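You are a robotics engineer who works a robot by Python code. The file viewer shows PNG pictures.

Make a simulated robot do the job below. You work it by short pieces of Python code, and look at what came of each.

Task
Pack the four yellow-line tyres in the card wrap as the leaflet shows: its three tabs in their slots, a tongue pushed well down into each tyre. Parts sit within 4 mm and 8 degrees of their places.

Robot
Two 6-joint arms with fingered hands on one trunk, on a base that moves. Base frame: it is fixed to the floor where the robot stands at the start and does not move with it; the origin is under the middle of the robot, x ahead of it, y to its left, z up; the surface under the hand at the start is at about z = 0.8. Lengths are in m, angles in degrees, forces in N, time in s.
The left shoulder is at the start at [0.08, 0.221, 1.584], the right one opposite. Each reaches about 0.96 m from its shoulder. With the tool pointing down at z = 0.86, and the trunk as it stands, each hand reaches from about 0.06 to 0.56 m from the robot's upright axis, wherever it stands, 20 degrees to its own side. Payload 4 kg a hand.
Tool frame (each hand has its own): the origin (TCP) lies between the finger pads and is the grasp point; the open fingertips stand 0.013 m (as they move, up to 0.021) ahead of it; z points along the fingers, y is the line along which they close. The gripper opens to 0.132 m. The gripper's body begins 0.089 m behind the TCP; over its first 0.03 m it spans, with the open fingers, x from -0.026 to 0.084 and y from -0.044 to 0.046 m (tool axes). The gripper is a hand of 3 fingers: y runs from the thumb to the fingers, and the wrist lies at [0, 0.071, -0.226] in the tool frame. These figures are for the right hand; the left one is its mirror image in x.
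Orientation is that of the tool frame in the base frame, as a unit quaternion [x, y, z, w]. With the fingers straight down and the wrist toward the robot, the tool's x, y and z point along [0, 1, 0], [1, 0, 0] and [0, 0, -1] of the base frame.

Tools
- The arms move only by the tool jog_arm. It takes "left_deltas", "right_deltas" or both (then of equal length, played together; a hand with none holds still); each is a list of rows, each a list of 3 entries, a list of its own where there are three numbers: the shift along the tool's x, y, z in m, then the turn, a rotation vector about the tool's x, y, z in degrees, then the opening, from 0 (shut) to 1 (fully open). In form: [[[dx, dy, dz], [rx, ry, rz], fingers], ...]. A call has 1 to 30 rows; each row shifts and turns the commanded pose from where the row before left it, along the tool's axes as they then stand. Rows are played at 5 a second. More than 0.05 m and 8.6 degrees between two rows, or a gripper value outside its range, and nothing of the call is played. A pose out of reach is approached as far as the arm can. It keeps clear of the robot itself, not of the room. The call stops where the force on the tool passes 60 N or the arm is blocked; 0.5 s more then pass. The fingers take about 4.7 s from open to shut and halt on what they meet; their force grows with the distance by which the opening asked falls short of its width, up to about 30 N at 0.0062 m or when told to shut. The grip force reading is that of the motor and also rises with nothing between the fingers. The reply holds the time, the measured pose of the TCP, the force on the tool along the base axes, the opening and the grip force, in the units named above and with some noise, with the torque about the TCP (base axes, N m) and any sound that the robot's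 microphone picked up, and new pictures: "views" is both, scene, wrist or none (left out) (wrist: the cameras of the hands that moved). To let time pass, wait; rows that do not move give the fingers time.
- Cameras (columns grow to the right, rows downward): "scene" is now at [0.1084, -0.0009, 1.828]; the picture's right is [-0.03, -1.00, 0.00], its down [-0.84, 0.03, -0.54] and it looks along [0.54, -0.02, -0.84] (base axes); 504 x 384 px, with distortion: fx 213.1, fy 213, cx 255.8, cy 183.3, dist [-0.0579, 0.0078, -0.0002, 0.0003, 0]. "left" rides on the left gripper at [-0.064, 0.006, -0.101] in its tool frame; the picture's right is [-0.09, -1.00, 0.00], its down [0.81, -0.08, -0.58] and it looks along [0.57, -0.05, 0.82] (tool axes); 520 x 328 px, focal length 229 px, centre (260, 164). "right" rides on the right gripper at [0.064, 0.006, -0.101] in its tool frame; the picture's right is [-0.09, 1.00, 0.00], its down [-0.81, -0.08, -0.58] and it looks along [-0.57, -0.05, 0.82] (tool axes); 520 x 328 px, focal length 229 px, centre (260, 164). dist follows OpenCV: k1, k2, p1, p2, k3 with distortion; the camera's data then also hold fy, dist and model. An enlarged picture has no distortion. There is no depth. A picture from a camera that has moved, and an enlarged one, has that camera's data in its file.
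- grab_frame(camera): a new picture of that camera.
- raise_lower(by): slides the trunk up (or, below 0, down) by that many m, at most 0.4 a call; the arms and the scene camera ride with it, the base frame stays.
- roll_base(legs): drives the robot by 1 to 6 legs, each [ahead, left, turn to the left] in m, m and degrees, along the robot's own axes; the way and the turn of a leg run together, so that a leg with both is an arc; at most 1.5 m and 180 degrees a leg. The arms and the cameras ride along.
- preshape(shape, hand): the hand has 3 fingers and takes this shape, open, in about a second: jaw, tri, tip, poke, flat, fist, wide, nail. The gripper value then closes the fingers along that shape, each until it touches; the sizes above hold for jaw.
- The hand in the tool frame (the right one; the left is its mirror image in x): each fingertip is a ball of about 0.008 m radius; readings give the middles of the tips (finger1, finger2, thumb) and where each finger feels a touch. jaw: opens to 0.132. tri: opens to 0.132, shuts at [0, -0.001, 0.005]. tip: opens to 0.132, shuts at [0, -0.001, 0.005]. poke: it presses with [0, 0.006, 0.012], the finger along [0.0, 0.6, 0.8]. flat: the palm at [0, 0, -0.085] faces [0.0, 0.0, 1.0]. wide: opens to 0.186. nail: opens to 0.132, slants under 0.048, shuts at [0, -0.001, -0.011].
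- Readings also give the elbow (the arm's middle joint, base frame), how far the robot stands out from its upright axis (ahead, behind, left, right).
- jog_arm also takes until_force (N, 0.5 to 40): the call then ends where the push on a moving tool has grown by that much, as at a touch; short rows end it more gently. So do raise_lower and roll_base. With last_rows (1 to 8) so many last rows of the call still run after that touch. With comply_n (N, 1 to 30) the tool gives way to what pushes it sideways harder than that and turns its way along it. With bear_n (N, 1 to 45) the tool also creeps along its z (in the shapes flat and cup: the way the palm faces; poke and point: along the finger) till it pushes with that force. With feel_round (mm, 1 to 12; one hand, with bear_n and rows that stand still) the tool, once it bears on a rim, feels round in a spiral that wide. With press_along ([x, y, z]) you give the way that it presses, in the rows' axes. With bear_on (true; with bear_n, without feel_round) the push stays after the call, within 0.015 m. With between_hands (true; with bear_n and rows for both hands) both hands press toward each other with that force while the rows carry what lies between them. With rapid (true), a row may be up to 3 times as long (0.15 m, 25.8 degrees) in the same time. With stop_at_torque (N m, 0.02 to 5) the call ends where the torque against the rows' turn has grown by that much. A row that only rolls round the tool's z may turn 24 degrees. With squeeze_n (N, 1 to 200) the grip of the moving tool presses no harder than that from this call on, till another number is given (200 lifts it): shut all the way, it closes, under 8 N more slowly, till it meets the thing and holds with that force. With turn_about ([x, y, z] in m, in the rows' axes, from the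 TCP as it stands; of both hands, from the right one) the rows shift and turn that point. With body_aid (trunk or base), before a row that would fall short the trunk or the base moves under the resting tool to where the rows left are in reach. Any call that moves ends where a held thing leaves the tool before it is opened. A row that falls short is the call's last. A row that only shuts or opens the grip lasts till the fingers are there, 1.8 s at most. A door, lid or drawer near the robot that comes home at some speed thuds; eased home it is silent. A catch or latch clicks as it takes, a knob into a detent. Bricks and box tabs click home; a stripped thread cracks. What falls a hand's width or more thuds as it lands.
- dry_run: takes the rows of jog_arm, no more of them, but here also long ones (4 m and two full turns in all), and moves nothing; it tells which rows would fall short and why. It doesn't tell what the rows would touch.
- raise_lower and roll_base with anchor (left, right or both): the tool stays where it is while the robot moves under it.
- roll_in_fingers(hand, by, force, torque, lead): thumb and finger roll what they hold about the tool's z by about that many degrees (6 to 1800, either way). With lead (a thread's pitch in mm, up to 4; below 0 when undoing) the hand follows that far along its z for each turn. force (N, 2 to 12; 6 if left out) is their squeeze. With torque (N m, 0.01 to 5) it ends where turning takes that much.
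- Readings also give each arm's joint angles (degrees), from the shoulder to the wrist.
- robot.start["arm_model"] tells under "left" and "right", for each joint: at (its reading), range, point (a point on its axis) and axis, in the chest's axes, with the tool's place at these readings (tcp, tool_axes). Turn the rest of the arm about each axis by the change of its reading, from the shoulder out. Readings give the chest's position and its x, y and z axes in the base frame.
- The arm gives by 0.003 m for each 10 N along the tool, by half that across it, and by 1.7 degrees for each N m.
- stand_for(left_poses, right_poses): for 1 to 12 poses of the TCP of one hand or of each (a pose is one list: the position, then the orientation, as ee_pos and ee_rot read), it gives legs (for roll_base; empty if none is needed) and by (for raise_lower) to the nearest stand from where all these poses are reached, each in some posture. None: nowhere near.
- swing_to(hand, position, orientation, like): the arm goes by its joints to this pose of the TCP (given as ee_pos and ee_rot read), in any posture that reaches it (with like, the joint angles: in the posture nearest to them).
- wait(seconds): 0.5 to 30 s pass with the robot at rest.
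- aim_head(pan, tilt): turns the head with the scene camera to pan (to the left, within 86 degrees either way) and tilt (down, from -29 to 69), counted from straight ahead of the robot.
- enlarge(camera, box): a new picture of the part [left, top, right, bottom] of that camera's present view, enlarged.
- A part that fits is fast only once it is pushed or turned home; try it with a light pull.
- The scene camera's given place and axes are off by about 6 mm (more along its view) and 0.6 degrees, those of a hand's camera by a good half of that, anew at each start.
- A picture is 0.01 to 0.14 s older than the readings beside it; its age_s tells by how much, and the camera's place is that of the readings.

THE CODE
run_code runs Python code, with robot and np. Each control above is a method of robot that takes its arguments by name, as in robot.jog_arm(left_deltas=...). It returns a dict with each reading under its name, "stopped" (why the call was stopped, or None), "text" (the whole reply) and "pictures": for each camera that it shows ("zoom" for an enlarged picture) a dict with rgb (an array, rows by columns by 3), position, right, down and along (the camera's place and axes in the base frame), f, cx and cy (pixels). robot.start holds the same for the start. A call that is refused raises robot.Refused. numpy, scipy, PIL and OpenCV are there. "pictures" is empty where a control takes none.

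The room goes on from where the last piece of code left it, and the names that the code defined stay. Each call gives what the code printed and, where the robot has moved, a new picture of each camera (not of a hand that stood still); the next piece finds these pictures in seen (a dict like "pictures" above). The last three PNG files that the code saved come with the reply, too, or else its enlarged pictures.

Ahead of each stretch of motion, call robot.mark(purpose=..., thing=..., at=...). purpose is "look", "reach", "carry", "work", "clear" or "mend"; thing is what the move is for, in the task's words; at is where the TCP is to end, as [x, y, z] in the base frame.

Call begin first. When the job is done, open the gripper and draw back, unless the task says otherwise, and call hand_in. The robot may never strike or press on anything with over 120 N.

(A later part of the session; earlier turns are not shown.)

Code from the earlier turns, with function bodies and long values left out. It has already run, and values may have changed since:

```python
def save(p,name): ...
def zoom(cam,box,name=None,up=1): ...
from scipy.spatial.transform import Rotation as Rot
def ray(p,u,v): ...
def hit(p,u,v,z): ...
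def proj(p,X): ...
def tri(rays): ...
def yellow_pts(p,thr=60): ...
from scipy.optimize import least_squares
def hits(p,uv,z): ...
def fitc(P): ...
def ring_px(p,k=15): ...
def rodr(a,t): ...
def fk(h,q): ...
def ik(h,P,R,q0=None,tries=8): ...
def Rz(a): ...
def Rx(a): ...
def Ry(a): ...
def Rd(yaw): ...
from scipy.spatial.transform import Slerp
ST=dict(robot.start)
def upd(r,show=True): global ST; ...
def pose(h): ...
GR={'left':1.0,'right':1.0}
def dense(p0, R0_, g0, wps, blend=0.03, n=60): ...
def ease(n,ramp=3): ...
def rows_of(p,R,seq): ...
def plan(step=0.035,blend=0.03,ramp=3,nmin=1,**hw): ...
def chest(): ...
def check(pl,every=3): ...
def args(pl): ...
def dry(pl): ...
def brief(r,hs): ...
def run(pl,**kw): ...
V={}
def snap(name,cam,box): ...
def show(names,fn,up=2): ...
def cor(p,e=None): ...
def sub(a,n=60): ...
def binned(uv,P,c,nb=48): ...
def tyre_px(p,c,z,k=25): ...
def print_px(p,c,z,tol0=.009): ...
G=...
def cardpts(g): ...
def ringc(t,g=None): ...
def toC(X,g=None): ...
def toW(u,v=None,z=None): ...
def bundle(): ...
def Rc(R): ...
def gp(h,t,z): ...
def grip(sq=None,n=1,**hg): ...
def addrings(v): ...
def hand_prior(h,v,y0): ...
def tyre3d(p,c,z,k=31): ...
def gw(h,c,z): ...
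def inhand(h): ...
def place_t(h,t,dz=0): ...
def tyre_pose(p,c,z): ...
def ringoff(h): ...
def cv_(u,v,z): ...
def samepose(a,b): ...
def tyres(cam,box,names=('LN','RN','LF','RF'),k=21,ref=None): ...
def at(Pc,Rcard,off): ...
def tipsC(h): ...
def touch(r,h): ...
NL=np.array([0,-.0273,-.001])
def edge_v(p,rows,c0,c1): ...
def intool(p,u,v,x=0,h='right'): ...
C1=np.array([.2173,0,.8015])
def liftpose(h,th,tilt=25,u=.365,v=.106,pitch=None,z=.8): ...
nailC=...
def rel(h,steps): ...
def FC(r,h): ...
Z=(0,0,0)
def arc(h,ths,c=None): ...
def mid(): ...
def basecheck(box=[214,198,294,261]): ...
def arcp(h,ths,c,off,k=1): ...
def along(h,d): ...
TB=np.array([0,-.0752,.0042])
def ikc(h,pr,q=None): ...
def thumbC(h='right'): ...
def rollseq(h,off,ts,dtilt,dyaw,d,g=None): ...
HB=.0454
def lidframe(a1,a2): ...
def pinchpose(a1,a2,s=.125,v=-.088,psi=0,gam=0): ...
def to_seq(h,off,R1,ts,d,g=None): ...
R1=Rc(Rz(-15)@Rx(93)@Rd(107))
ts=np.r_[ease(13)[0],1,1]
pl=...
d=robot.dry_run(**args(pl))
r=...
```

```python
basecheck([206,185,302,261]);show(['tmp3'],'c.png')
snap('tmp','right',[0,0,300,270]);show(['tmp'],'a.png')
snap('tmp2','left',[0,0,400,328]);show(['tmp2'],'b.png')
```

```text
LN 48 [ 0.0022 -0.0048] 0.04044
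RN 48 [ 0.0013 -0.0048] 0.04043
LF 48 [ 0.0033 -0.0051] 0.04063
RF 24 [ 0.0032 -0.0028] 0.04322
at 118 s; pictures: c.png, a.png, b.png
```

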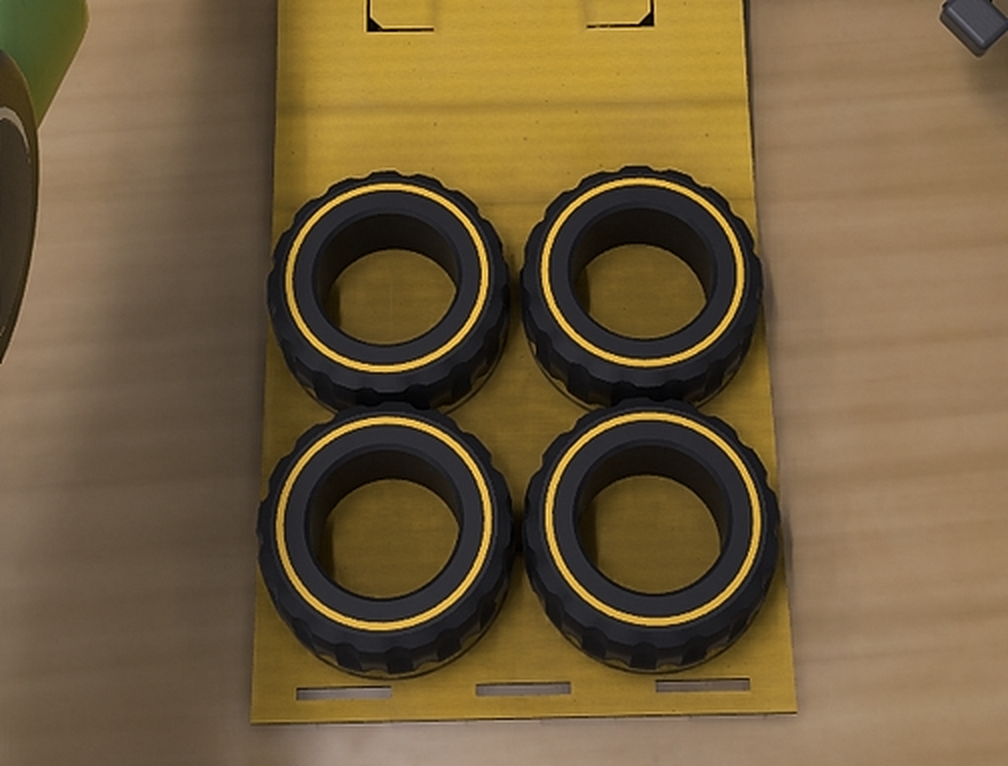

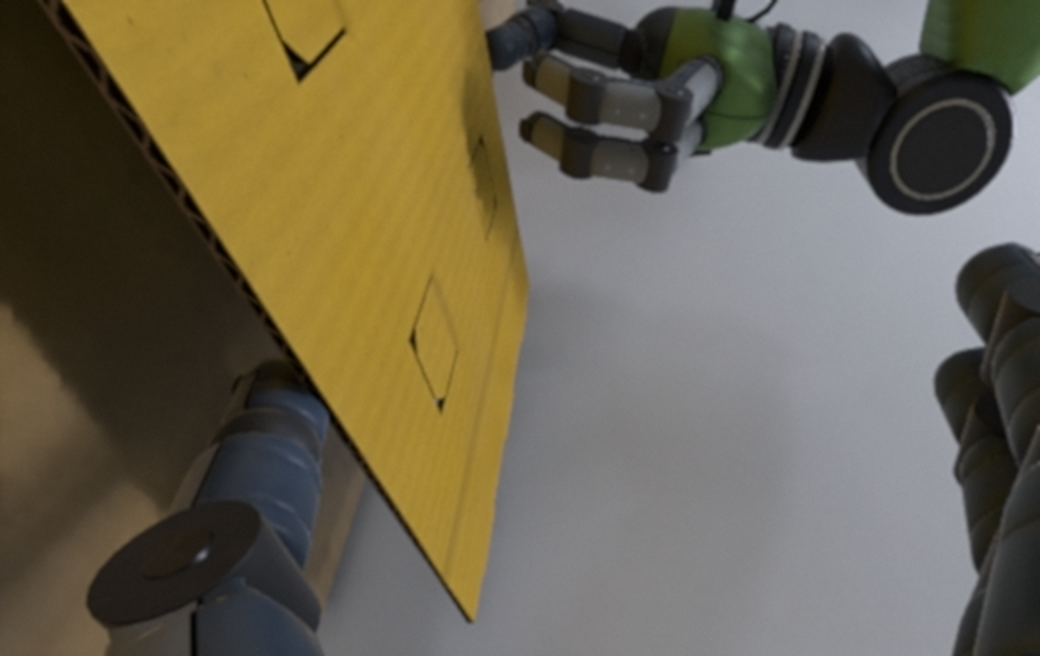

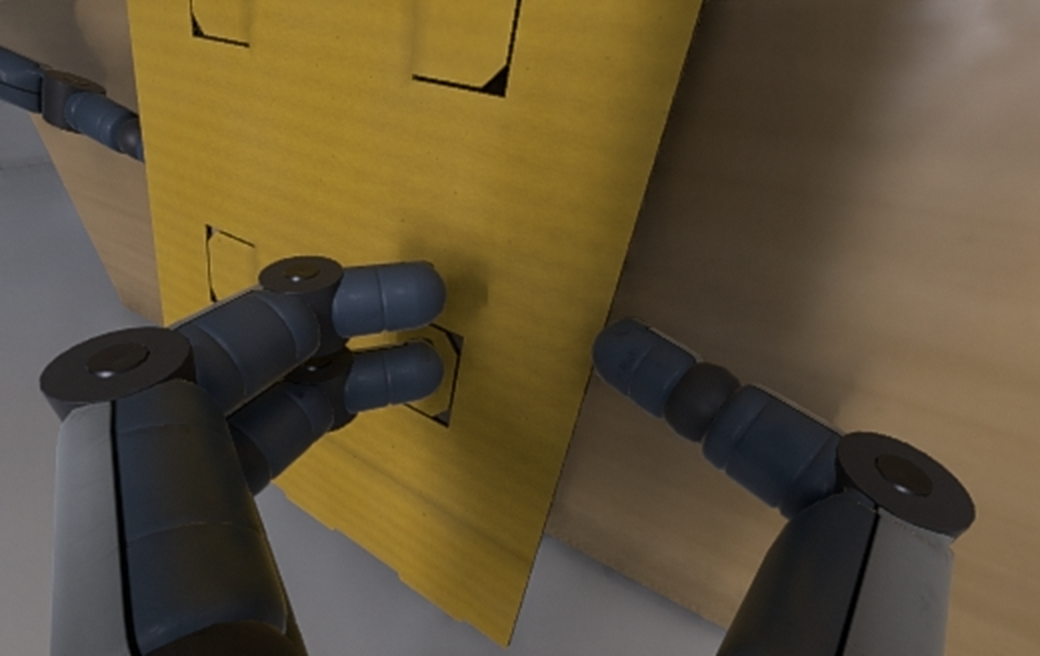

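```python
def FB(g): return np.array([.012,g*.066+.008,.005])
Rh=Rz(22)@Rx(-68)@Rd(0)
hp=np.array([.133,.066,.861])
GR['left']=.8
P0=pose('left')[0]
pl=plan(step=.032,blend=.03,left=[(P0+cv_(-.012,.01,.06),),at([.22,.09,.93],Rz(10)@Rx(-55)@Rd(-35),FB(.8)),at(hp+[0,0,.035],Rh,FB(.8)),at(hp,Rh,FB(.8))])
pl['left']=[(p,R,.28 if i<2 else .8) for i,(p,R,g) in enumerate(pl['left'])]
print(len(pl['left']));check(pl,3)
for p,R,g in pl['left'][::3]: print(toC(p+R@[0,.071,-.226]),toC(p+R@[0,-.062,.004]),toC(p+R@[-.084,0,-.1]))
d=robot.dry_run(**args(pl));print(d['text'])
```

```text
23
left 0 [0.9813 0.0024 0.8581] [ -9.  42.  44. -10. -88. -82.] 0.0
left 3 [0.9556 0.0193 0.9085] [  -7.   36.   63.   -7. -104.  -81.] 0.0
left 6 [0.9009 0.0378 0.9097] [  -4.   28.   74.    4. -115.  -69.] 0.0065
left 7 [0.8827 0.0439 0.9101] [  -2.   24.   77.    9. -115.  -65.] 0.0197
left 8 [0.8645 0.0501 0.9105] [  -1.   20.   82.   14. -115.  -60.] 0.0306
left 9 [0.8463 0.0563 0.9109] [   1.   15.   86.   19. -115.  -55.] 0.0392
left 10 [0.828  0.0624 0.9112] [   2.   11.   90.   24. -115.  -49.] 0.0456
left 11 [0.8098 0.0686 0.9116] [   3.    6.   94.   29. -115.  -43.] 0.0498
left 12 [0.7916 0.0746 0.912 ] [   4.    2.   98.   34. -115.  -37.] 0.052
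left 13 [0.775  0.0772 0.9121] [   5.   -1.  101.   38. -115.  -31.] 0.0522
left 14 [0.7606 0.0748 0.9118] [   6.   -4.  102.   43. -115.  -24.] 0.0502
left 15 [0.7469 0.0705 0.9113] [   6.   -6.  103.   49. -115.  -18.] 0.0462
left 16 [0.7333 0.0663 0.9108] [   6.   -8.  103.   54. -115.  -12.] 0.0406
left 17 [0.7197 0.0621 0.9104] [   6.   -9.  104.   58. -115.   -7.] 0.0336
left 18 [0.706  0.0579 0.9099] [   6.  -11.  104.   63. -115.   -2.] 0.0255
left 19 [0.6925 0.0537 0.9092] [   7.  -12.  104.   68. -115.    3.] 0.0163
left 20 [0.6832 0.0508 0.899 ] [   7.  -13.  102.   70. -115.    4.] 0.0079
left 21 [0.6805 0.05   0.8844] [   7.  -13.   99.   69. -115.    2.] 0.0035
left 22 [0.6805 0.05   0.874 ] [   8.  -12.   97.   69. -115.   -0.] 0.0017
[0.3814 0.1312 1.0894] [0.3792 0.1316 0.8237] [0.2962 0.1306 0.9455]
[0.3606 0.1508 1.137 ] [0.3436 0.1392 0.8721] [0.2679 0.1369 0.9985]
[0.3218 0.187  1.1246] [0.268  0.1334 0.87  ] [0.2155 0.132  1.0077]
[0.2716 0.2244 1.1056] [0.1949 0.1233 0.8722] [0.1661 0.1298 1.0166]
[0.2093 0.2591 1.0821] [0.1259 0.1101 0.8785] [0.1189 0.1308 1.0243]
[0.1579 0.2718 1.0503] [0.0776 0.0778 0.8875] [0.0909 0.1201 1.028 ]
[0.1033 0.2702 1.0149] [0.0407 0.0394 0.8992] [0.0688 0.107  1.0271]
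[0.0639 0.2642 0.969 ] [0.0205 0.0167 0.8829] [0.0536 0.1001 0.9997]
left hand would fall short: row 7, 8, 9, 10, 11, 12, 13, 14, 15, 16, 17, 18, 19, 20 (row 7: joint 5 at its end (1 is at the shoulder); short by 0.007 m and 2.0 degrees; another posture of the arm reaches the last pose; with body_aid the robot looks for a place from which the rows are in reach)
left fingertips at the last pose, as now bent (base frame): [[0.706, 0.058, 0.887], [0.705, 0.068, 0.865], [0.653, 0.059, 0.876]]
at 118 s; pictures: scene
```

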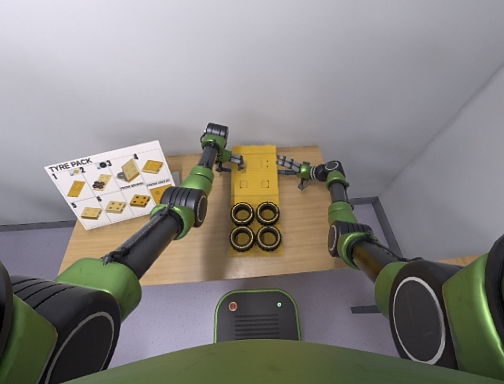

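```python
Rh=Rz(35)@Rx(-66)@Rd(0)
pl=plan(step=.032,blend=.03,left=[(P0+cv_(-.012,.01,.055),),at([.26,.10,.925],Rz(28)@Ry(-8)@Rx(-50)@Rd(-62),FB(.7)),at(hp+[0.01,0,.03],Rz(35)@Rx(-64)@Rd(-6),FB(.7)),at(hp,Rh,FB(.7))])
pl['left']=[(p,R,.28 if i<2 else .7) for i,(p,R,g) in enumerate(pl['left'])]
print(len(pl['left']));check(pl,3)
for p,R,g in pl['left'][::3]: print(toC(p+R@[0,.071,-.226]),toC(p+R@[0,-.055,.004]),toC(p+R@[0,-.075,-.045]))
d=robot.dry_run(**args(pl));print(d['text'])
zmin=min(toC(p+R@[0,-.055,.004])[2] for p,R,g in pl['left'][4:]);print(zmin)
if 'every row' in d['text'] and zmin>.862:
    robot.mark(purpose='reach',thing='far left yellow-line tyre, to hold it and the card down',at=pl['left'][-1][0].tolist())
    r=run(pl);print(tipsC('left'))
```

```text
24
left 0 [0.9812 0.0026 0.8583] [ -9.  42.  45. -10. -88. -82.] 0.0
left 3 [0.9544 0.0222 0.9014] [  -7.   33.   67.   -6. -102.  -79.] 0.0
left 6 [0.9054 0.0451 0.8972] [  -4.   20.   84.    3. -109.  -63.] 0.0
left 9 [0.8563 0.068  0.893 ] [  -0.    8.   99.   13. -110.  -47.] 0.0
left 12 [0.8132 0.0714 0.8924] [   2.    0.  105.   25. -111.  -31.] 0.0
left 15 [0.7748 0.06   0.8945] [   3.   -4.  106.   39. -113.  -16.] 0.0
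left 18 [0.7363 0.0486 0.8967] [   4.  -10.  107.   53. -110.   -2.] 0.0
left 21 [0.6991 0.0384 0.8924] [   4.  -17.  107.   66. -103.    8.] 0.0
left 23 [0.6898 0.0383 0.874 ] [   5.  -18.  103.   70. -101.    7.] 0.0
[0.3812 0.1313 1.0895] [0.3789 0.1258 0.8273] [0.3796 0.1675 0.8598]
[0.3459 0.1561 1.1294] [0.3422 0.1352 0.868 ] [0.3382 0.1785 0.898 ]
[0.2751 0.1937 1.114 ] [0.2759 0.1349 0.8584] [0.2595 0.1791 0.8825]
[0.1965 0.2231 1.0957] [0.2128 0.1307 0.8508] [0.1842 0.1712 0.8693]
[0.1492 0.2374 1.0792] [0.1618 0.1075 0.8517] [0.1265 0.1436 0.8677]
[0.1222 0.2439 1.059 ] [0.1209 0.0712 0.8617] [0.0825 0.1039 0.8776]
[0.0857 0.2457 1.0331] [0.0844 0.0361 0.8755] [0.0437 0.0651 0.8927]
[0.0415 0.2422 0.9973] [0.0533 0.0052 0.8855] [0.0113 0.0309 0.9049]
every row is in reach
left fingertips at the last pose, as now bent (base frame): [[0.713, 0.052, 0.887], [0.71, 0.062, 0.866], [0.661, 0.041, 0.877]]
0.8491623259836831
at 118 s; pictures: scene
```

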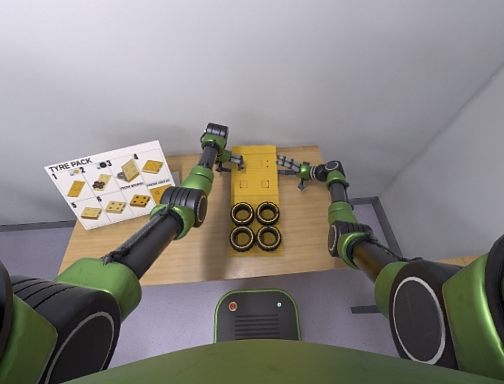

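```python
pl=plan(step=.032,blend=.03,left=[(P0+cv_(-.012,.01,.06),),at([.26,.10,.95],Rz(34)@Ry(-10)@Rx(-50)@Rd(-64),FB(.7)),at(hp+[0.01,0,.03],Rz(35)@Rx(-64)@Rd(-6),FB(.7)),at(hp,Rh,FB(.7))])
pl['left']=[(p,R,.28 if i<2 else .7) for i,(p,R,g) in enumerate(pl['left'])]
d=robot.dry_run(**args(pl));print(d['text'])
zmin=min(toC(p+R@[0,-.055,.004])[2] for p,R,g in pl['left'][4:]);print(zmin)
if 'every row' in d['text'] and zmin>.862:
    robot.mark(purpose='reach',thing='far left yellow-line tyre, to hold it and the card down',at=pl['left'][-1][0].tolist())
    r=run(pl);print(tipsC('left'))
    basecheck([206,185,302,261]);show(['tmp3'],'c.png')
```

```text
every row is in reach
left fingertips at the last pose, as now bent (base frame): [[0.713, 0.052, 0.887], [0.709, 0.062, 0.866], [0.661, 0.04, 0.877]]
0.8700505477799018
left pos [0.6909 0.039  0.8731] F [-0.1, -0.1, 0.3] T [0.01, 0.01, 0.02] gap 0.0928 gf 0.0 q [4.9, -18.1, 0.0, 102.5, 70.4, -100.5, 6.1]
  > right_touch: [-, -, [0.0004, -0.0656, -0.0009]]
  > left joints allow a turn about the tool's z of: [180.0, -150.0]
[[0.1385 0.0591 0.8822]
 [0.133  0.0668 0.8603]
 [0.0468 0.0008 0.8705]]
LN 28 [ 0.0018 -0.0043] 0.04014
RN 48 [ 0.0006 -0.0043] 0.0404
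LF 39 [ 0.0023 -0.0044] 0.04059
RF 35 [ 0.0022 -0.0052] 0.04102
at 123 s; pictures: scene, left, c.png
```

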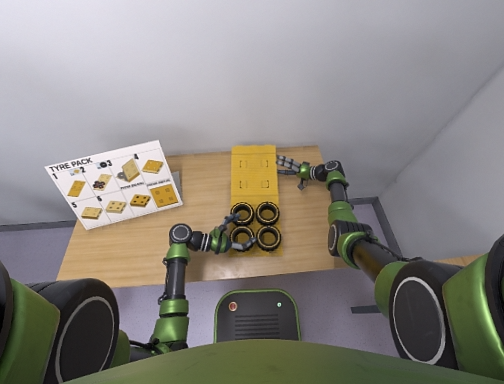

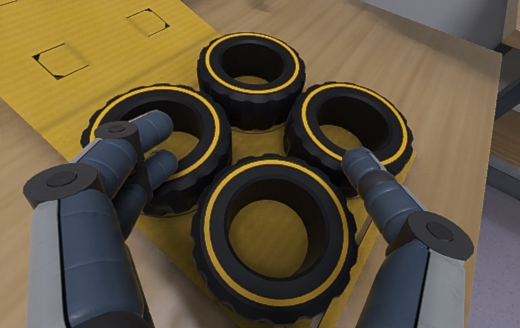

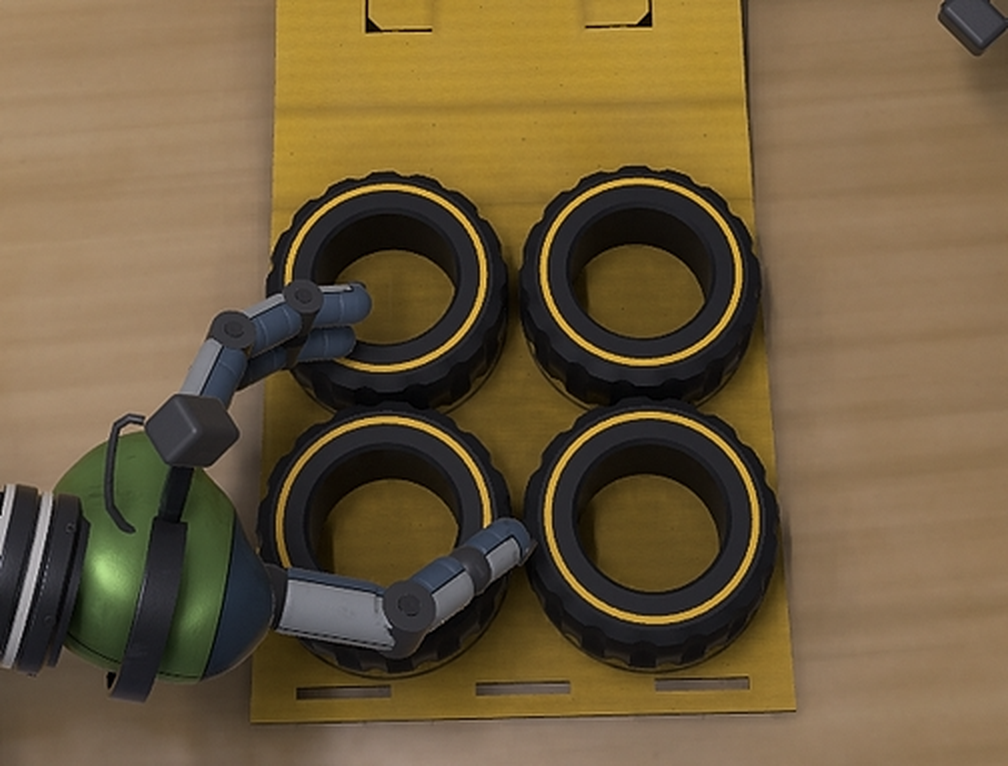

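```python
robot.mark(purpose='work',thing="fold the card wrap's back wall up",at=toW(.17,-.1,1.04).tolist())
pl=dict(left=rel('left',[(.001,-.002,-.003),(0,0,-.003),(0,0,-.003)]+[Z]*4))
r=run(pl,bear_n=13,bear_on=True,press_along=along('left',(0,0,-1)));print(tipsC('left'),FC(r,'left'),FC(r,'right'))
P,R=pose('left');print('cam',toC(P+R@[-.072,.006,-.105]))
C1=np.array([.219,0,.8015])
t0=thumbC();rad=np.hypot(t0[0]-C1[0],t0[2]-C1[2]);a0=np.degrees(np.arctan2(t0[2]-C1[2],t0[0]-C1[0]));print(t0,rad,a0)
def pol(a,rad,v,c=None):
    c=C1 if c is None else c;return np.array([c[0]+rad*np.cos(np.radians(a)),v,c[2]+rad*np.sin(np.radians(a))])
ts=np.r_[ease(10)[0],1,1,1,1]
pl=dict(right=to_seq('right',TB,Rc(Rz(-6)@Rx(97)@Rd(115)),ts,lambda t:pol(a0+(50-a0)*t,rad-.001*t,t0[1]+.013*min(1,t*5))-t0))
check(pl,20);d=robot.dry_run(**args(pl));print(d['text'])
if 'every row' in d['text']:
    r=run(pl);print(thumbC(),FC(r,'left'),FC(r,'right'))
    save(robot.grab_frame(camera='left')['pictures']['left'],'a.png')
    basecheck([196,130,312,261]);show(['tmp3'],'c.png')
```

```text
left pos [0.6911 0.037  0.8603] F [-1.8, 0.4, 13.4] T [0.25, -0.69, 0.1] gap 0.0929 gf 0.0 q [4.3, -17.7, 0.0, 100.3, 69.6, -98.7, 3.1]
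  > left_mean force: [-1.32, -0.17, 15.0]
  > left_still pressing with: 13
  > left_touch: [-, [0.016, 0.0559, 0.0079], -]
  > right_mean force: [0.2, -0.47, -0.71]
  > right_touch: [-, -, [0.0004, -0.0649, -0.0006]]
  > left joints allow a turn about the tool's z of: [170.0, -150.0]
[[ 0.1389  0.0571  0.8712]
 [ 0.1341  0.0652  0.8492]
 [ 0.0477 -0.0011  0.856 ]] [-1.223  -0.5248 15.    ] [ 0.321  -0.3973 -0.71  ]
cam [0.0532 0.0905 0.9682]
[ 0.3831 -0.1065  0.8286] 0.16631277128959734 9.372702801815096
right 0 [ 0.9103 -0.1718  0.9048] [  12.   26.   48.   59.  -68. -115.] 0.0
right 13 [ 0.8481 -0.1494  0.9953] [  14.   15.   78.   60.  -82. -111.] 0.0
every row is in reach
right fingertips at the last pose, as now bent (base frame): [[0.808, -0.136, 1.057], [0.827, -0.145, 1.068], [0.882, -0.15, 0.928]]
right pos [ 0.8465 -0.1488  0.9955] F [0.5, -0.6, -1.0] T [-0.03, 0.0, -0.06] gap 0.1321 gf 0.1 q [14.0, 14.2, 0.0, 79.4, 59.9, -82.1, -110.3]
  > left_mean force: [-1.39, 1.65, 12.42]
  > left_still pressing with: 13
  > left_touch: [-, [0.0155, 0.0557, 0.0082], -]
  > right_mean force: [0.12, -1.08, -1.04]
  > right_touch: [-, -, [0.0048, -0.0638, -0.0102]]
  > right joints allow a turn about the tool's z of: [60.0, -50.0]
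[ 0.3237 -0.0936  0.9284] [-1.7886  1.2065 12.42  ] [ 0.4111 -1.0059 -1.04  ]
LN 30 [ 0.0024 -0.0044] 0.04003
RN 25 [0.0072 0.0013] 0.04547
LF 41 [ 0.002  -0.0037] 0.04023
RF 26 [0.0031 0.001 ] 0.04415
at 128 s; pictures: scene, right, left, a.png, c.png
```

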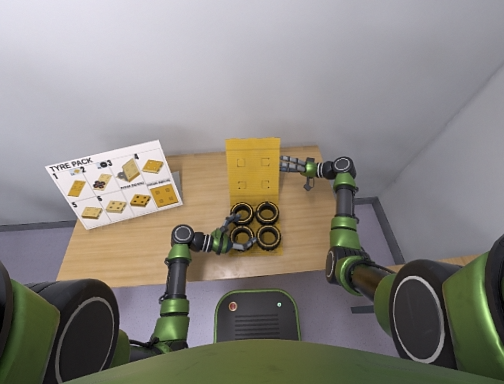

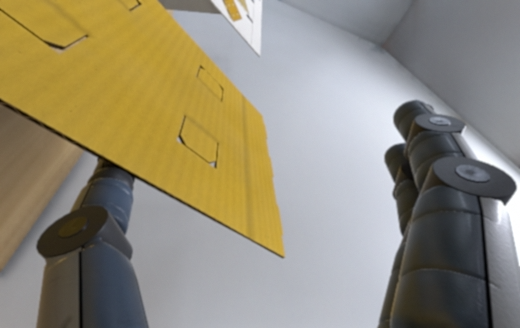

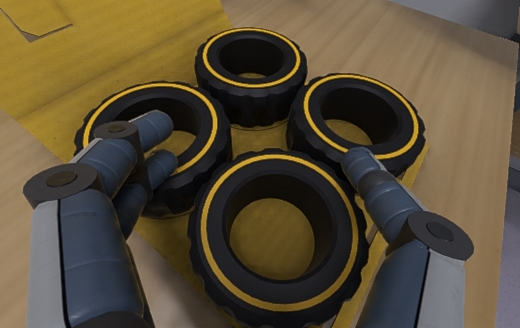

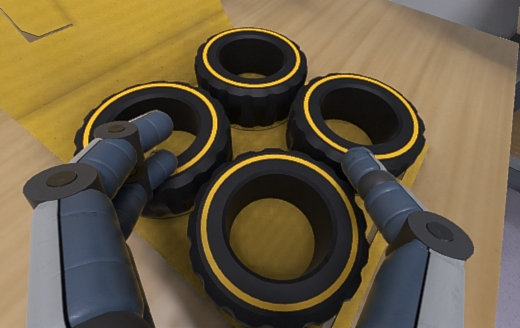

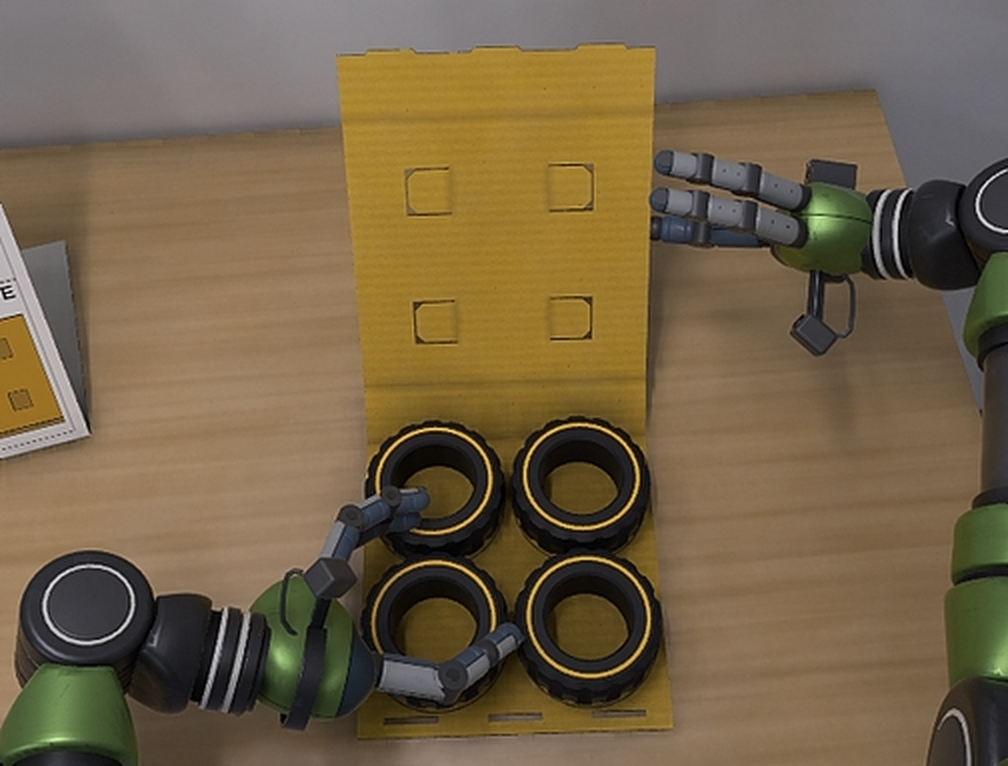

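```python
U1,U2,U3,U4=.2173,.2627,.471,.516
def cardpt(u,v,x,n=.0015):
    du,dv,dh,a1,a2,a3=x
    if u<=U1: p=np.array([u,v,.8015+n])
    else:
        p=np.array([U1,v,.8015]);a=0;s0=U1
        for ai,s1 in((a1,U2),(a2,U3),(a3,9)):
            a+=ai
            if u<=s1: p=p+Ry(-a)@np.array([u-s0,0,n]);break
            p=p+Ry(-a)@np.array([s1-s0,0,0]);s0=s1
    c=np.array([.115,0,0]);return c+Rz(dh)@(p-c)+[du,dv,0]
FE=dict(cardpts(G));W_=G['W']
FE.update(c1L=(U1,W_),c1R=(U1,-W_),c2L=(U2,W_),c2R=(U2,-W_),c3L=(U3,W_),c3R=(U3,-W_))
XS=np.array([.002,-.004,0,45,10,0.])
def fitcard(obs,x0=None,pw=None):
    global XS
    x0=XS.copy() if x0 is None else np.array(x0,float)
    def f(x):
        res=[]
        for p,d in obs:
            q=cor(p)
            for k,w in d.items(): res+=list(proj(q,toW(cardpt(*FE[k],x,w[2] if len(w)>2 else .0015)))[0]*2-w[:2])
        return np.r_[res,(x-x0)*np.array([20,20,.1,.01,.01,.01])]
    s=least_squares(f,x0,x_scale=[.001,.001,1,1,1,1]);XS=s.x;print('card',XS,'rms',np.sqrt(np.mean(s.fun**2)).round(2));return XS
fitcard([(V['tmp3'],dict(FL=(358,737),FR=(672,727),c2L=(364,383),c2R=(646,378),c3L=(342,121),c3R=(653,114),BL=(337,55),BR=(655,47),LFf=(405,170),RFf=(593,164),LNn=(415,343),RNn=(593,339)))])
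def thumb_s(x):
    t=thumbC();o=cardpt(U2+1e-6,-.1,x,0);d=Ry(-(x[3]+x[4])).T@(t-o);return d
print(thumb_s(XS))
```

```text
card [ 0.0023 -0.0044  0.2172 43.232  15.9649 -7.4235] rms 1.02
[ 0.1185  0.0103 -0.0117]
at 128 s; pictures: none, as the robot has not moved
```

```python
def pegpos(a1,a2,s,v=-.0925,n=-.0117):
    x=XS.copy();x[3:5]=a1,a2;p=cardpt(U2+s,-.1,x,n);p[1]=v;return p
t0=thumbC();e0=t0-pegpos(43.2,16,.1185)
ts=np.r_[ease(11)[0],1,1,1,1]
pl=dict(right=to_seq('right',TB,Rc(Rx(107)@Rd(120)),ts,lambda t:pegpos(43.2+45.8*t,16,.1185+.04*t)+e0*(1-t)-t0))
check(pl,20);d=robot.dry_run(**args(pl));print(d['text'])
if 'every row' in d['text']:
    r=run(pl);print(thumbC(),FC(r,'left'),FC(r,'right'),tipsC('right'))
    snap('tmp','left',[0,0,330,208]);show(['tmp'],'a.png')
    basecheck([196,130,312,261]);show(['tmp3'],'c.png')
```

```text
right 0 [ 0.8432 -0.1484  0.9996] [  14.   14.   80.   60.  -82. -110.] 0.0
right 14 [ 0.7109 -0.1239  1.0641] [  21.   -2.  103.   72.  -94. -110.] 0.0
every row is in reach
right fingertips at the last pose, as now bent (base frame): [[0.663, -0.124, 1.121], [0.682, -0.133, 1.133], [0.755, -0.113, 1.003]]
right pos [ 0.7117 -0.1251  1.0641] F [0.8, -1.0, 0.1] T [-0.06, -0.07, -0.01] gap 0.1316 gf 0.0 q [21.4, -2.4, 0.0, 103.6, 72.6, -94.0, -109.8]
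  > left_mean force: [-0.68, 1.52, 12.0]
  > left_still pressing with: 13
  > left_touch: [-, [0.015, 0.0563, 0.0085], -]
  > right_mean force: [1.09, -0.73, -0.37]
  > right_touch: [-, -, [0.0078, -0.068, -0.0124]]
  > right joints allow a turn about the tool's z of: [30.0, -60.0]
[ 0.1925 -0.0934  1.0033] [-1.0701  1.2758 12.    ] [ 1.2482 -0.4037 -0.37  ] [[ 0.1073 -0.1286  1.1211]
 [ 0.1259 -0.133   1.1327]
 [ 0.193  -0.0941  1.0032]]
LN 29 [ 0.0024 -0.0043] 0.04
RN 25 [0.0073 0.0012] 0.04556
LF 32 [ 0.0018 -0.0038] 0.04017
RF 39 [ 0.0021 -0.0046] 0.04013
at 132 s; pictures: scene, right, a.png, c.png
```

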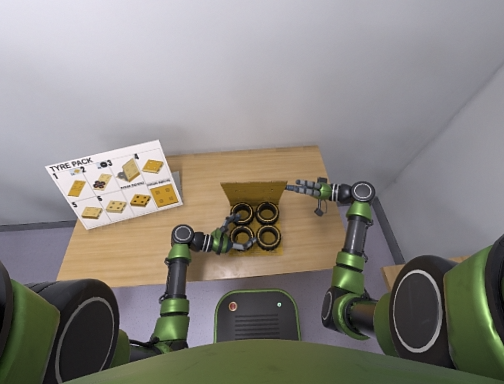

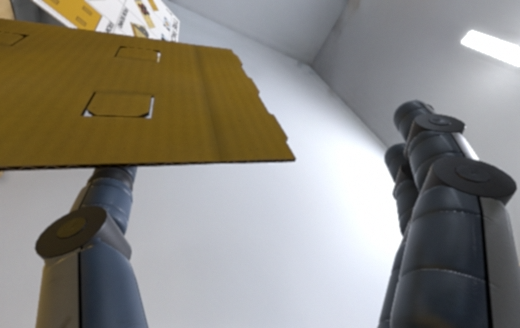

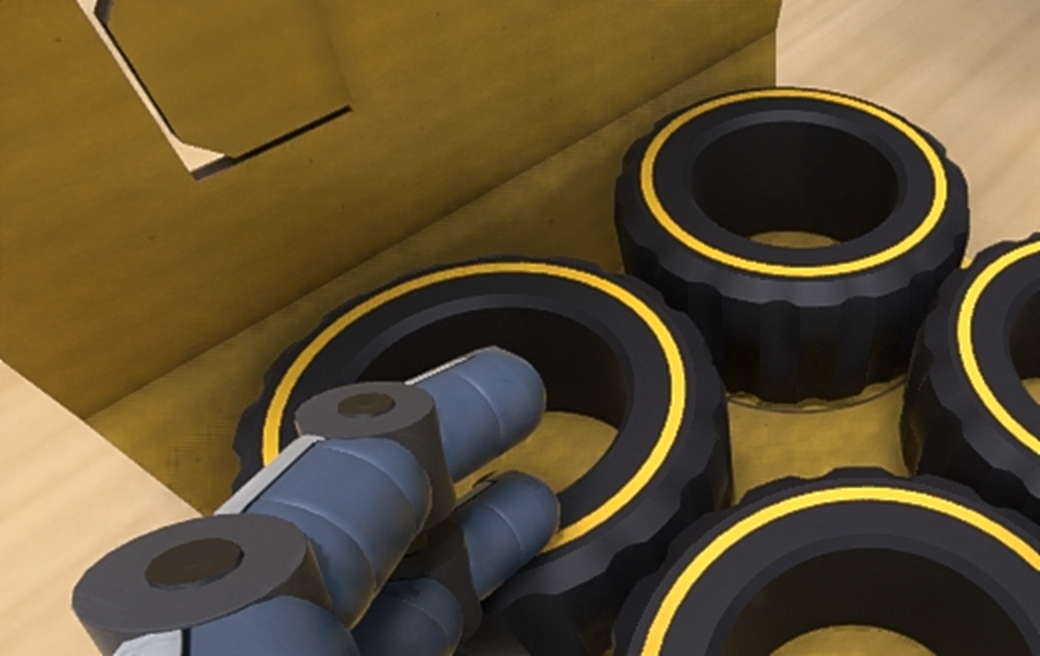

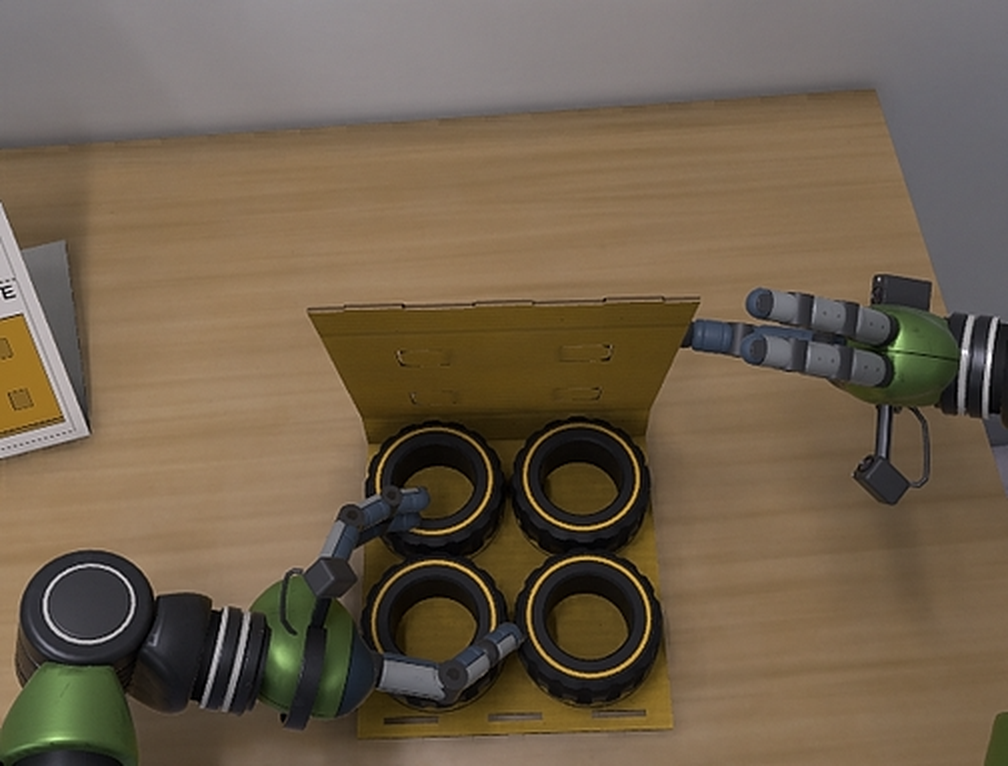

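```python
fitcard([(V['tmp3'],dict(FL=(358,737),FR=(672,727),c2L=(361,417),c2R=(650,410),BL=(307,310),BR=(700,299))),(V['tmp'],dict(c2L=(86,418),c2R=(775,27),LNn=(196,181)))],x0=[.002,-.004,.2,80,25,0])
print(thumb_s(XS))
print([toC(hit(cor(V['tmp3']),u/2,v/2,.98)) for u,v in[(328,555),(354,572),(330,594),(304,578)]])
robot.mark(purpose='work',thing="fold the card wrap's lid over the tyres",at=toW(.04,-.11,.92).tolist())
a1,a2=XS[3:5];s0=thumb_s(XS)[0]
t0=thumbC();e0=t0-pegpos(a1,a2,s0)
ts=np.r_[ease(7)[0],1,1,1]
pl=dict(right=to_seq('right',TB,Rc(Rx(106)@Rd(120)),ts,lambda t:pegpos(a1+(89-a1)*t,a2+(40-a2)*t,s0-.006*t)+e0-t0))
r=run(pl);print(thumbC(),FC(r,'left'),FC(r,'right'))
snap('tmp','left',[0,0,330,208]);show(['tmp'],'a.png')
snap('tmp3','scene',[196,160,312,261]);show(['tmp3'],'c.png')
```

```text
card [  0.002   -0.0039   0.5415  94.0935  13.4609 -25.9521] rms 2.18
[ 0.1566  0.0096 -0.0238]
[array([0.0611, 0.1   , 0.98  ]), array([0.0505, 0.0846, 0.98  ]), array([0.0379, 0.0976, 0.98  ]), array([0.0477, 0.1129, 0.98  ])]
right pos [ 0.6682 -0.1121  1.0354] F [-0.1, -0.8, 1.9] T [-0.06, -0.08, -0.05] gap 0.1317 gf 0.1 q [23.9, -8.8, 0.0, 106.2, 71.6, -95.7, -114.6]
  > left_mean force: [0.19, -0.24, 13.0]
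  > left_still pressing with: 13
  > left_touch: [-, [0.0162, 0.0565, 0.0077], -]
  > right_mean force: [0.38, -0.99, 1.14]
  > right_touch: [-, -, [0.0083, -0.0709, -0.0127]]
  > right joints allow a turn about the tool's z of: [30.0, -50.0]
[ 0.1466 -0.0937  0.9739] [ 0.2484 -0.1788 13.    ] [ 0.6365 -0.8482  1.14  ]
at 134 s; pictures: scene, right, a.png, c.png
```

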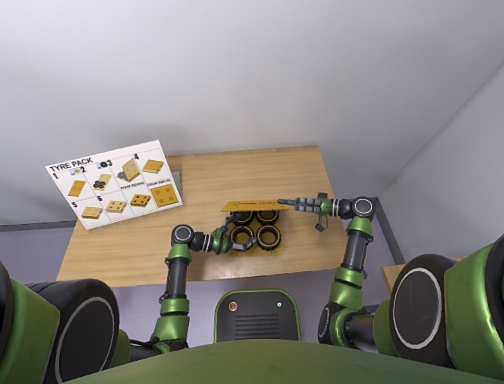

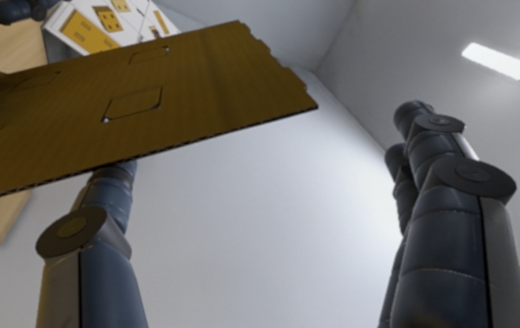

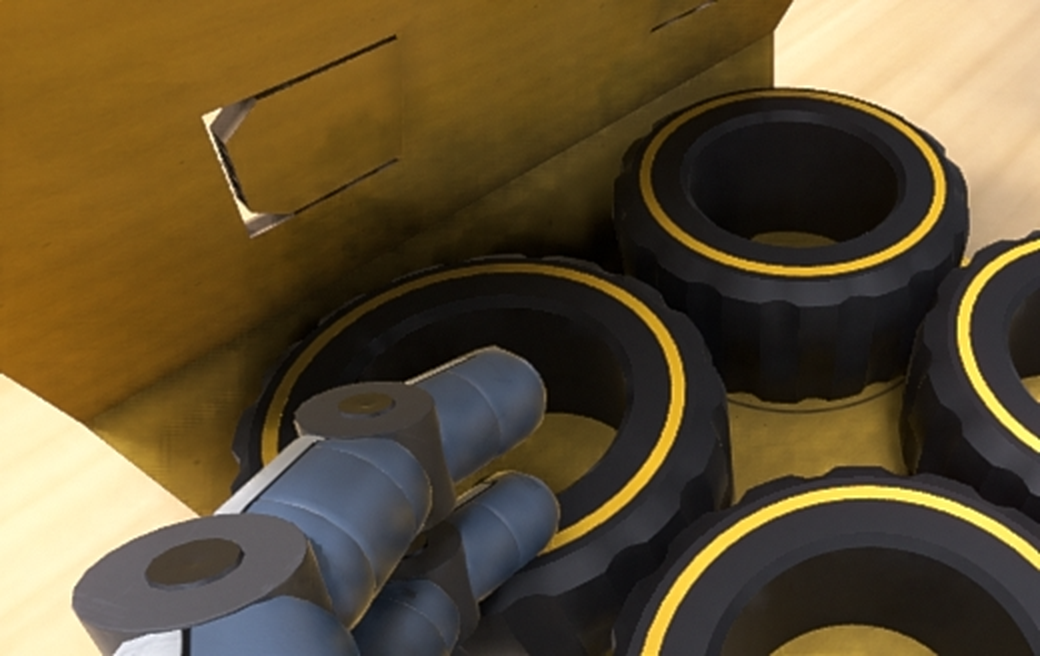

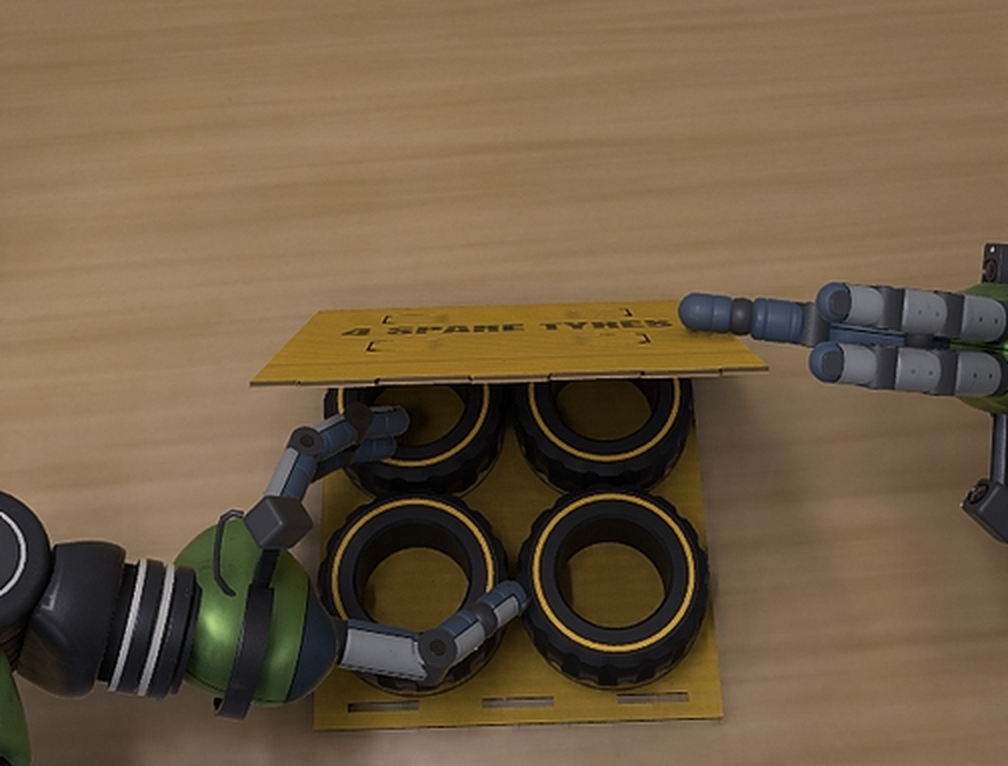

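```python
def fitcard(obs,x0=None,w=(20,20,.1,.01,.01,.01)):
    global XS
    x0=XS.copy() if x0 is None else np.array(x0,float)
    def f(x):
        res=[]
        for p,d in obs:
            q=cor(p)
            for k,u in d.items(): res+=list((proj(q,toW(cardpt(*FE[k],x,u[2] if len(u)>2 else .0015)))[0]*2-u[:2])*(1 if p['cam']=='scene' else .3))
        return np.r_[res,(x-x0)*np.array(w)]
    s=least_squares(f,x0,x_scale=[.001,.001,1,1,1,1]);XS=s.x;print('card',XS,'rms',np.sqrt(np.mean(s.fun**2)).round(2));return XS
fitcard([(V['tmp3'],dict(FL=(314,728),FR=(723,716),BL=(249,384,0),BR=(769,369,0),c2L=(317,311,-.0015))),(V['tmp'],dict(c2L=(88,426),c2R=(773,30),LNn=(252,238),LNf=(201,117)))],x0=[.002,-.004,.2,90,35,0],w=(20,20,.1,.01,.01,5))
print(thumb_s(XS))
for psi in(5,15,25,35):
    for tl in(40,55,65):
        pr=at([.228,.02,.838],Rz(psi)@Rx(-tl)@Rd(6),FB(1));q,e=ikc('left',pr);print(psi,tl,np.round(q),round(e,4),toC(pr[0]+pr[1]@TB),toC(pr[0]+pr[1]@[0,.071,-.226]))
for psi in(15,30):
    for tl in(45,60):
        for yw in(90,110):
            pr=at([0,0,.816],Rz(-psi)@Rx(tl)@Rd(yw),TB);q,e=ikc('right',pr);print(psi,tl,yw,np.round(q),round(e,4),toC(pr[0]+pr[1]@[0,.074,.005]),toC(pr[0]+pr[1]@[0,.071,-.226]))
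```

```text
card [ 0.0018 -0.0044  0.3068 94.9874 28.1222 -0.1898] rms 2.23
[ 0.1443  0.0101 -0.0116]
5 40 [  -9.    7.   85.   53. -115.   21.] 0.0249 [ 0.0832 -0.0133  0.8563] [0.2142 0.1584 1.0228]
5 55 [  -4.    7.   79.   61. -115.    9.] 0.0229 [ 0.0828 -0.0079  0.861 ] [0.2104 0.2014 0.9805]
5 65 [  -1.    8.   73.   66. -115.   -0.] 0.0245 [ 0.0824 -0.0037  0.8633] [0.2085 0.2233 0.9467]
15 40 [ -10.    7.   87.   56. -114.   29.] 0.0 [ 0.0912 -0.038   0.8563] [0.1903 0.1539 1.0228]
15 55 [  -4.    5.   82.   64. -112.   15.] 0.0 [ 0.0898 -0.0327  0.861 ] [0.1792 0.1955 0.9805]
15 65 [  -1.    5.   76.   70. -112.    5.] 0.0 [ 0.0887 -0.0286  0.8633] [0.1735 0.2168 0.9467]
25 40 [ -11.    4.   91.   57. -104.   37.] 0.0 [ 0.1034 -0.0608  0.8563] [0.1676 0.1453 1.0228]
25 55 [  -6.    1.   87.   67. -102.   21.] 0.0 [ 0.1011 -0.0559  0.861 ] [0.1494 0.1844 0.9805]
25 65 [  -3.    0.   82.   73. -101.   10.] 0.0 [ 0.0993 -0.0521  0.8633] [0.1401 0.2043 0.9467]
35 40 [-14.   1.  94.  57. -94.  44.] 0.0 [ 0.1193 -0.0812  0.8563] [0.1468 0.133  1.0228]
35 55 [ -9.  -3.  91.  67. -90.  26.] 0.0 [ 0.1162 -0.0768  0.861 ] [0.1221 0.1683 0.9805]
35 65 [ -6.  -4.  87.  75. -89.  14.] 0.0 [ 0.1137 -0.0733  0.8633] [0.1095 0.1863 0.9467]
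15 45 90 [ -37.  -17.  121.    3. -100.  -36.] 0.0 [0.0275 0.1025 0.9209] [-0.0154 -0.0574  1.0822]
15 45 110 [-46. -22. 124.  -8. -90. -44.] 0.0 [-0.0235  0.1095  0.9146] [-0.0653 -0.0505  1.0759]
15 60 90 [-27. -25. 123.  15. -84. -47.] 0.0 [0.0195 0.0727 0.9448] [-0.0327 -0.122   1.0577]
15 60 110 [-36. -31. 125.   3. -69. -51.] 0.0 [-0.031   0.0816  0.937 ] [-0.0821 -0.1133  1.0501]
30 45 90 [-40. -18. 122.   2. -99. -19.] 0.0 [0.053  0.0919 0.9209] [-0.0297 -0.0514  1.0822]
30 45 110 [-51. -21. 123. -12. -94. -25.] 0.0 [0.0057 0.1119 0.9146] [-0.0761 -0.0318  1.0759]
30 60 90 [-34. -28. 125.   9. -79. -26.] 0.0 [0.0376 0.0652 0.9448] [-0.0631 -0.1093  1.0577]
30 60 110 [-48. -32. 126.  -9. -71. -23.] 0.0 [-0.0088  0.0868  0.937 ] [-0.1086 -0.0882  1.0501]
at 134 s; pictures: none, as the robot has not moved
```

```python
def cmdpose(h):
    P,R=pose(h);F=np.array(ST.get(h+'_mean force') if ('_mean force' in ST['text']) else ST[h+'_contact_force'],float)
    if np.linalg.norm(F)<2.5:return P,R
    return P-R@(np.array([.00015,.00015,.0003])*(R.T@F)),R
a1,a2=XS[3:5];s0=thumb_s(XS)[0]
t0=thumbC();e0=t0-pegpos(a1,a2,s0)
ts=np.r_[0,0,0,0,ease(13)[0],1,1]
pl=dict(right=to_seq('right',TB,Rc(Rx(100)@Rd(116)),ts,lambda t:pegpos(a1+(90-a1)*min(1,2*t),a1+a2+(177.5-a1-a2)*t-(a1+(90-a1)*min(1,2*t)),s0-.004*t,n=-.0117+.001*t)+e0-t0))
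P0,R0_=pose('left')
f,L=dense(P0,R0_,.7,[(P0+[0,0,.018],),(P0+cv_(-.02,.125,.025),),(P0+cv_(0,.135,.06),Rc(Rz(33)@Rx(-60)@Rd(0)),1.)],.015)
n=len(pl['right']);tl_=np.r_[.05,.13,.28,.45,.6,.72,.8,.86,.9,.93,.955,.975,.99,np.ones(n-13)]
pl['left']=[f(t) for t in tl_]
check(pl,20);d=robot.dry_run(**args(pl));print(d['text'])
if 'every row' in d['text']:
    r=run(pl);print(thumbC(),FC(r,'left'),FC(r,'right'))
    snap('tmp3','scene',[196,175,312,275]);show(['tmp3'],'c.png')
```

```text
right 0 [ 0.6682 -0.1121  1.0354] [  24.   -8.  105.   71.  -96. -115.] 0.0
right 18 [ 0.61   -0.089   0.9295] [  27.  -16.   99.   63.  -94. -128.] 0.0
left 0 [0.6912 0.0375 0.8694] [  4. -17. 101.  70. -99.   4.] 0.0
left 4 [0.7023 0.1305 0.8833] [  23.  -18.  104.   66. -115.   -1.] 0.0116
left 5 [0.7051 0.1523 0.8849] [  26.  -19.  105.   65. -115.   -2.] 0.0241
left 6 [0.7093 0.1617 0.8904] [  27.  -19.  106.   65. -115.   -1.] 0.0309
left 7 [0.7144 0.1647 0.8981] [  27.  -18.  108.   64. -115.    2.] 0.035
left 8 [0.7183 0.1655 0.9044] [  26.  -18.  109.   64. -115.    4.] 0.0375
left 9 [0.7213 0.166  0.9091] [  25.  -18.  110.   64. -115.    6.] 0.0395
left 10 [0.7237 0.1665 0.913 ] [  25.  -18.  111.   65. -115.    8.] 0.0412
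left 11 [0.7257 0.1669 0.9162] [  25.  -17.  112.   65. -115.    9.] 0.0426
left 12 [0.7272 0.1672 0.9185] [  25.  -17.  112.   65. -115.   10.] 0.0436
left 13 [0.7282 0.1673 0.9201] [  24.  -17.  112.   65. -115.   10.] 0.0443
left 14 [0.7282 0.1673 0.9201] [  24.  -17.  112.   65. -115.   10.] 0.0443
left 15 [0.7282 0.1673 0.9201] [  24.  -17.  112.   65. -115.   10.] 0.0443
left 16 [0.7282 0.1673 0.9201] [  24.  -17.  112.   65. -115.   10.] 0.0443
left 17 [0.7282 0.1673 0.9201] [  24.  -17.  112.   65. -115.   10.] 0.0443
left 18 [0.7282 0.1673 0.9201] [  24.  -17.  112.   65. -115.   10.] 0.0443
left hand would fall short: row 5, 6, 7, 8, 9, 11, 14 (row 5: joint 5 at its end (1 is at the shoulder); short by 0.02 m and 0.0 degrees; the last pose is in reach with the trunk moved by -0.45 m; with body_aid the robot looks for a place from which the rows are in reach)
left fingertips at the last pose, as now bent (base frame): [[0.784, 0.173, 0.921], [0.78, 0.185, 0.9], [0.677, 0.147, 0.914]]
right fingertips at the last pose, as now bent (base frame): [[0.567, -0.082, 0.992], [0.587, -0.09, 1.003], [0.646, -0.082, 0.865]]
at 134 s; pictures: scene
```

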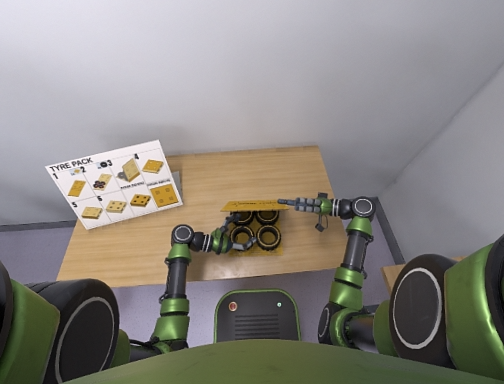

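```python
T7=np.array([0,-.055,.004])
f,L=dense(P0,R0_,.7,[(P0+[0,0,.018],),at([.04,.125,.882],Rz(46)@Rx(-64)@Rd(-12),T7),at([.055,.13,.91],Rz(46)@Rx(-60)@Rd(-16),T7)],.015)
pl['left']=[f(t) for t in tl_]
check(pl,20);d=robot.dry_run(**args(pl));print(d['text'])
if 'every row' in d['text']:
    r=run(pl);print(thumbC(),FC(r,'left'),FC(r,'right'))
    snap('tmp3','scene',[196,175,312,275]);show(['tmp3'],'c.png')
```

```text
right 0 [ 0.6682 -0.1121  1.0354] [  24.   -8.  105.   71.  -96. -115.] 0.0
right 18 [ 0.61   -0.089   0.9295] [  27.  -16.   99.   63.  -94. -128.] 0.0
left 0 [0.6912 0.0375 0.8692] [  4. -17. 101.  70. -99.   4.] 0.0
left 6 [0.7156 0.1594 0.8964] [  28.  -20.  111.   60. -115.   -3.] 0.0037
left 7 [0.7195 0.163  0.903 ] [  28.  -20.  113.   59. -115.   -2.] 0.006
left 8 [0.7227 0.1633 0.9089] [  27.  -20.  114.   59. -115.   -1.] 0.0073
left 9 [0.7253 0.1629 0.9138] [  27.  -19.  115.   59. -115.   -0.] 0.0083
left 10 [0.7274 0.1627 0.9178] [  26.  -19.  116.   58. -115.    1.] 0.0092
left 11 [0.7291 0.1624 0.9211] [  26.  -19.  117.   58. -115.    1.] 0.0099
left 12 [0.7304 0.1623 0.9235] [  25.  -19.  117.   58. -115.    2.] 0.0105
left 13 [0.7312 0.1622 0.9251] [  25.  -19.  117.   58. -115.    2.] 0.0109
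left 14 [0.7312 0.1622 0.9251] [  25.  -19.  117.   58. -115.    2.] 0.0109
left 15 [0.7312 0.1622 0.9251] [  25.  -19.  117.   58. -115.    2.] 0.0109
left 16 [0.7312 0.1622 0.9251] [  25.  -19.  117.   58. -115.    2.] 0.0109
left 17 [0.7312 0.1622 0.9251] [  25.  -19.  117.   58. -115.    2.] 0.0109
left 18 [0.7312 0.1622 0.9251] [  25.  -19.  117.   58. -115.    2.] 0.0109
left hand would fall short: row 7, 9, 12 (row 7: joint 5 at its end (1 is at the shoulder); short by 0.011 m and 1.0 degrees; the last pose is in reach with the trunk moved by 0.05 m; with body_aid the robot looks for a place from which the rows are in reach)
left fingertips at the last pose, as now bent (base frame): [[0.783, 0.171, 0.938], [0.783, 0.185, 0.918], [0.684, 0.139, 0.906]]
right fingertips at the last pose, as now bent (base frame): [[0.567, -0.082, 0.992], [0.587, -0.09, 1.003], [0.646, -0.082, 0.865]]
at 134 s; pictures: scene
```

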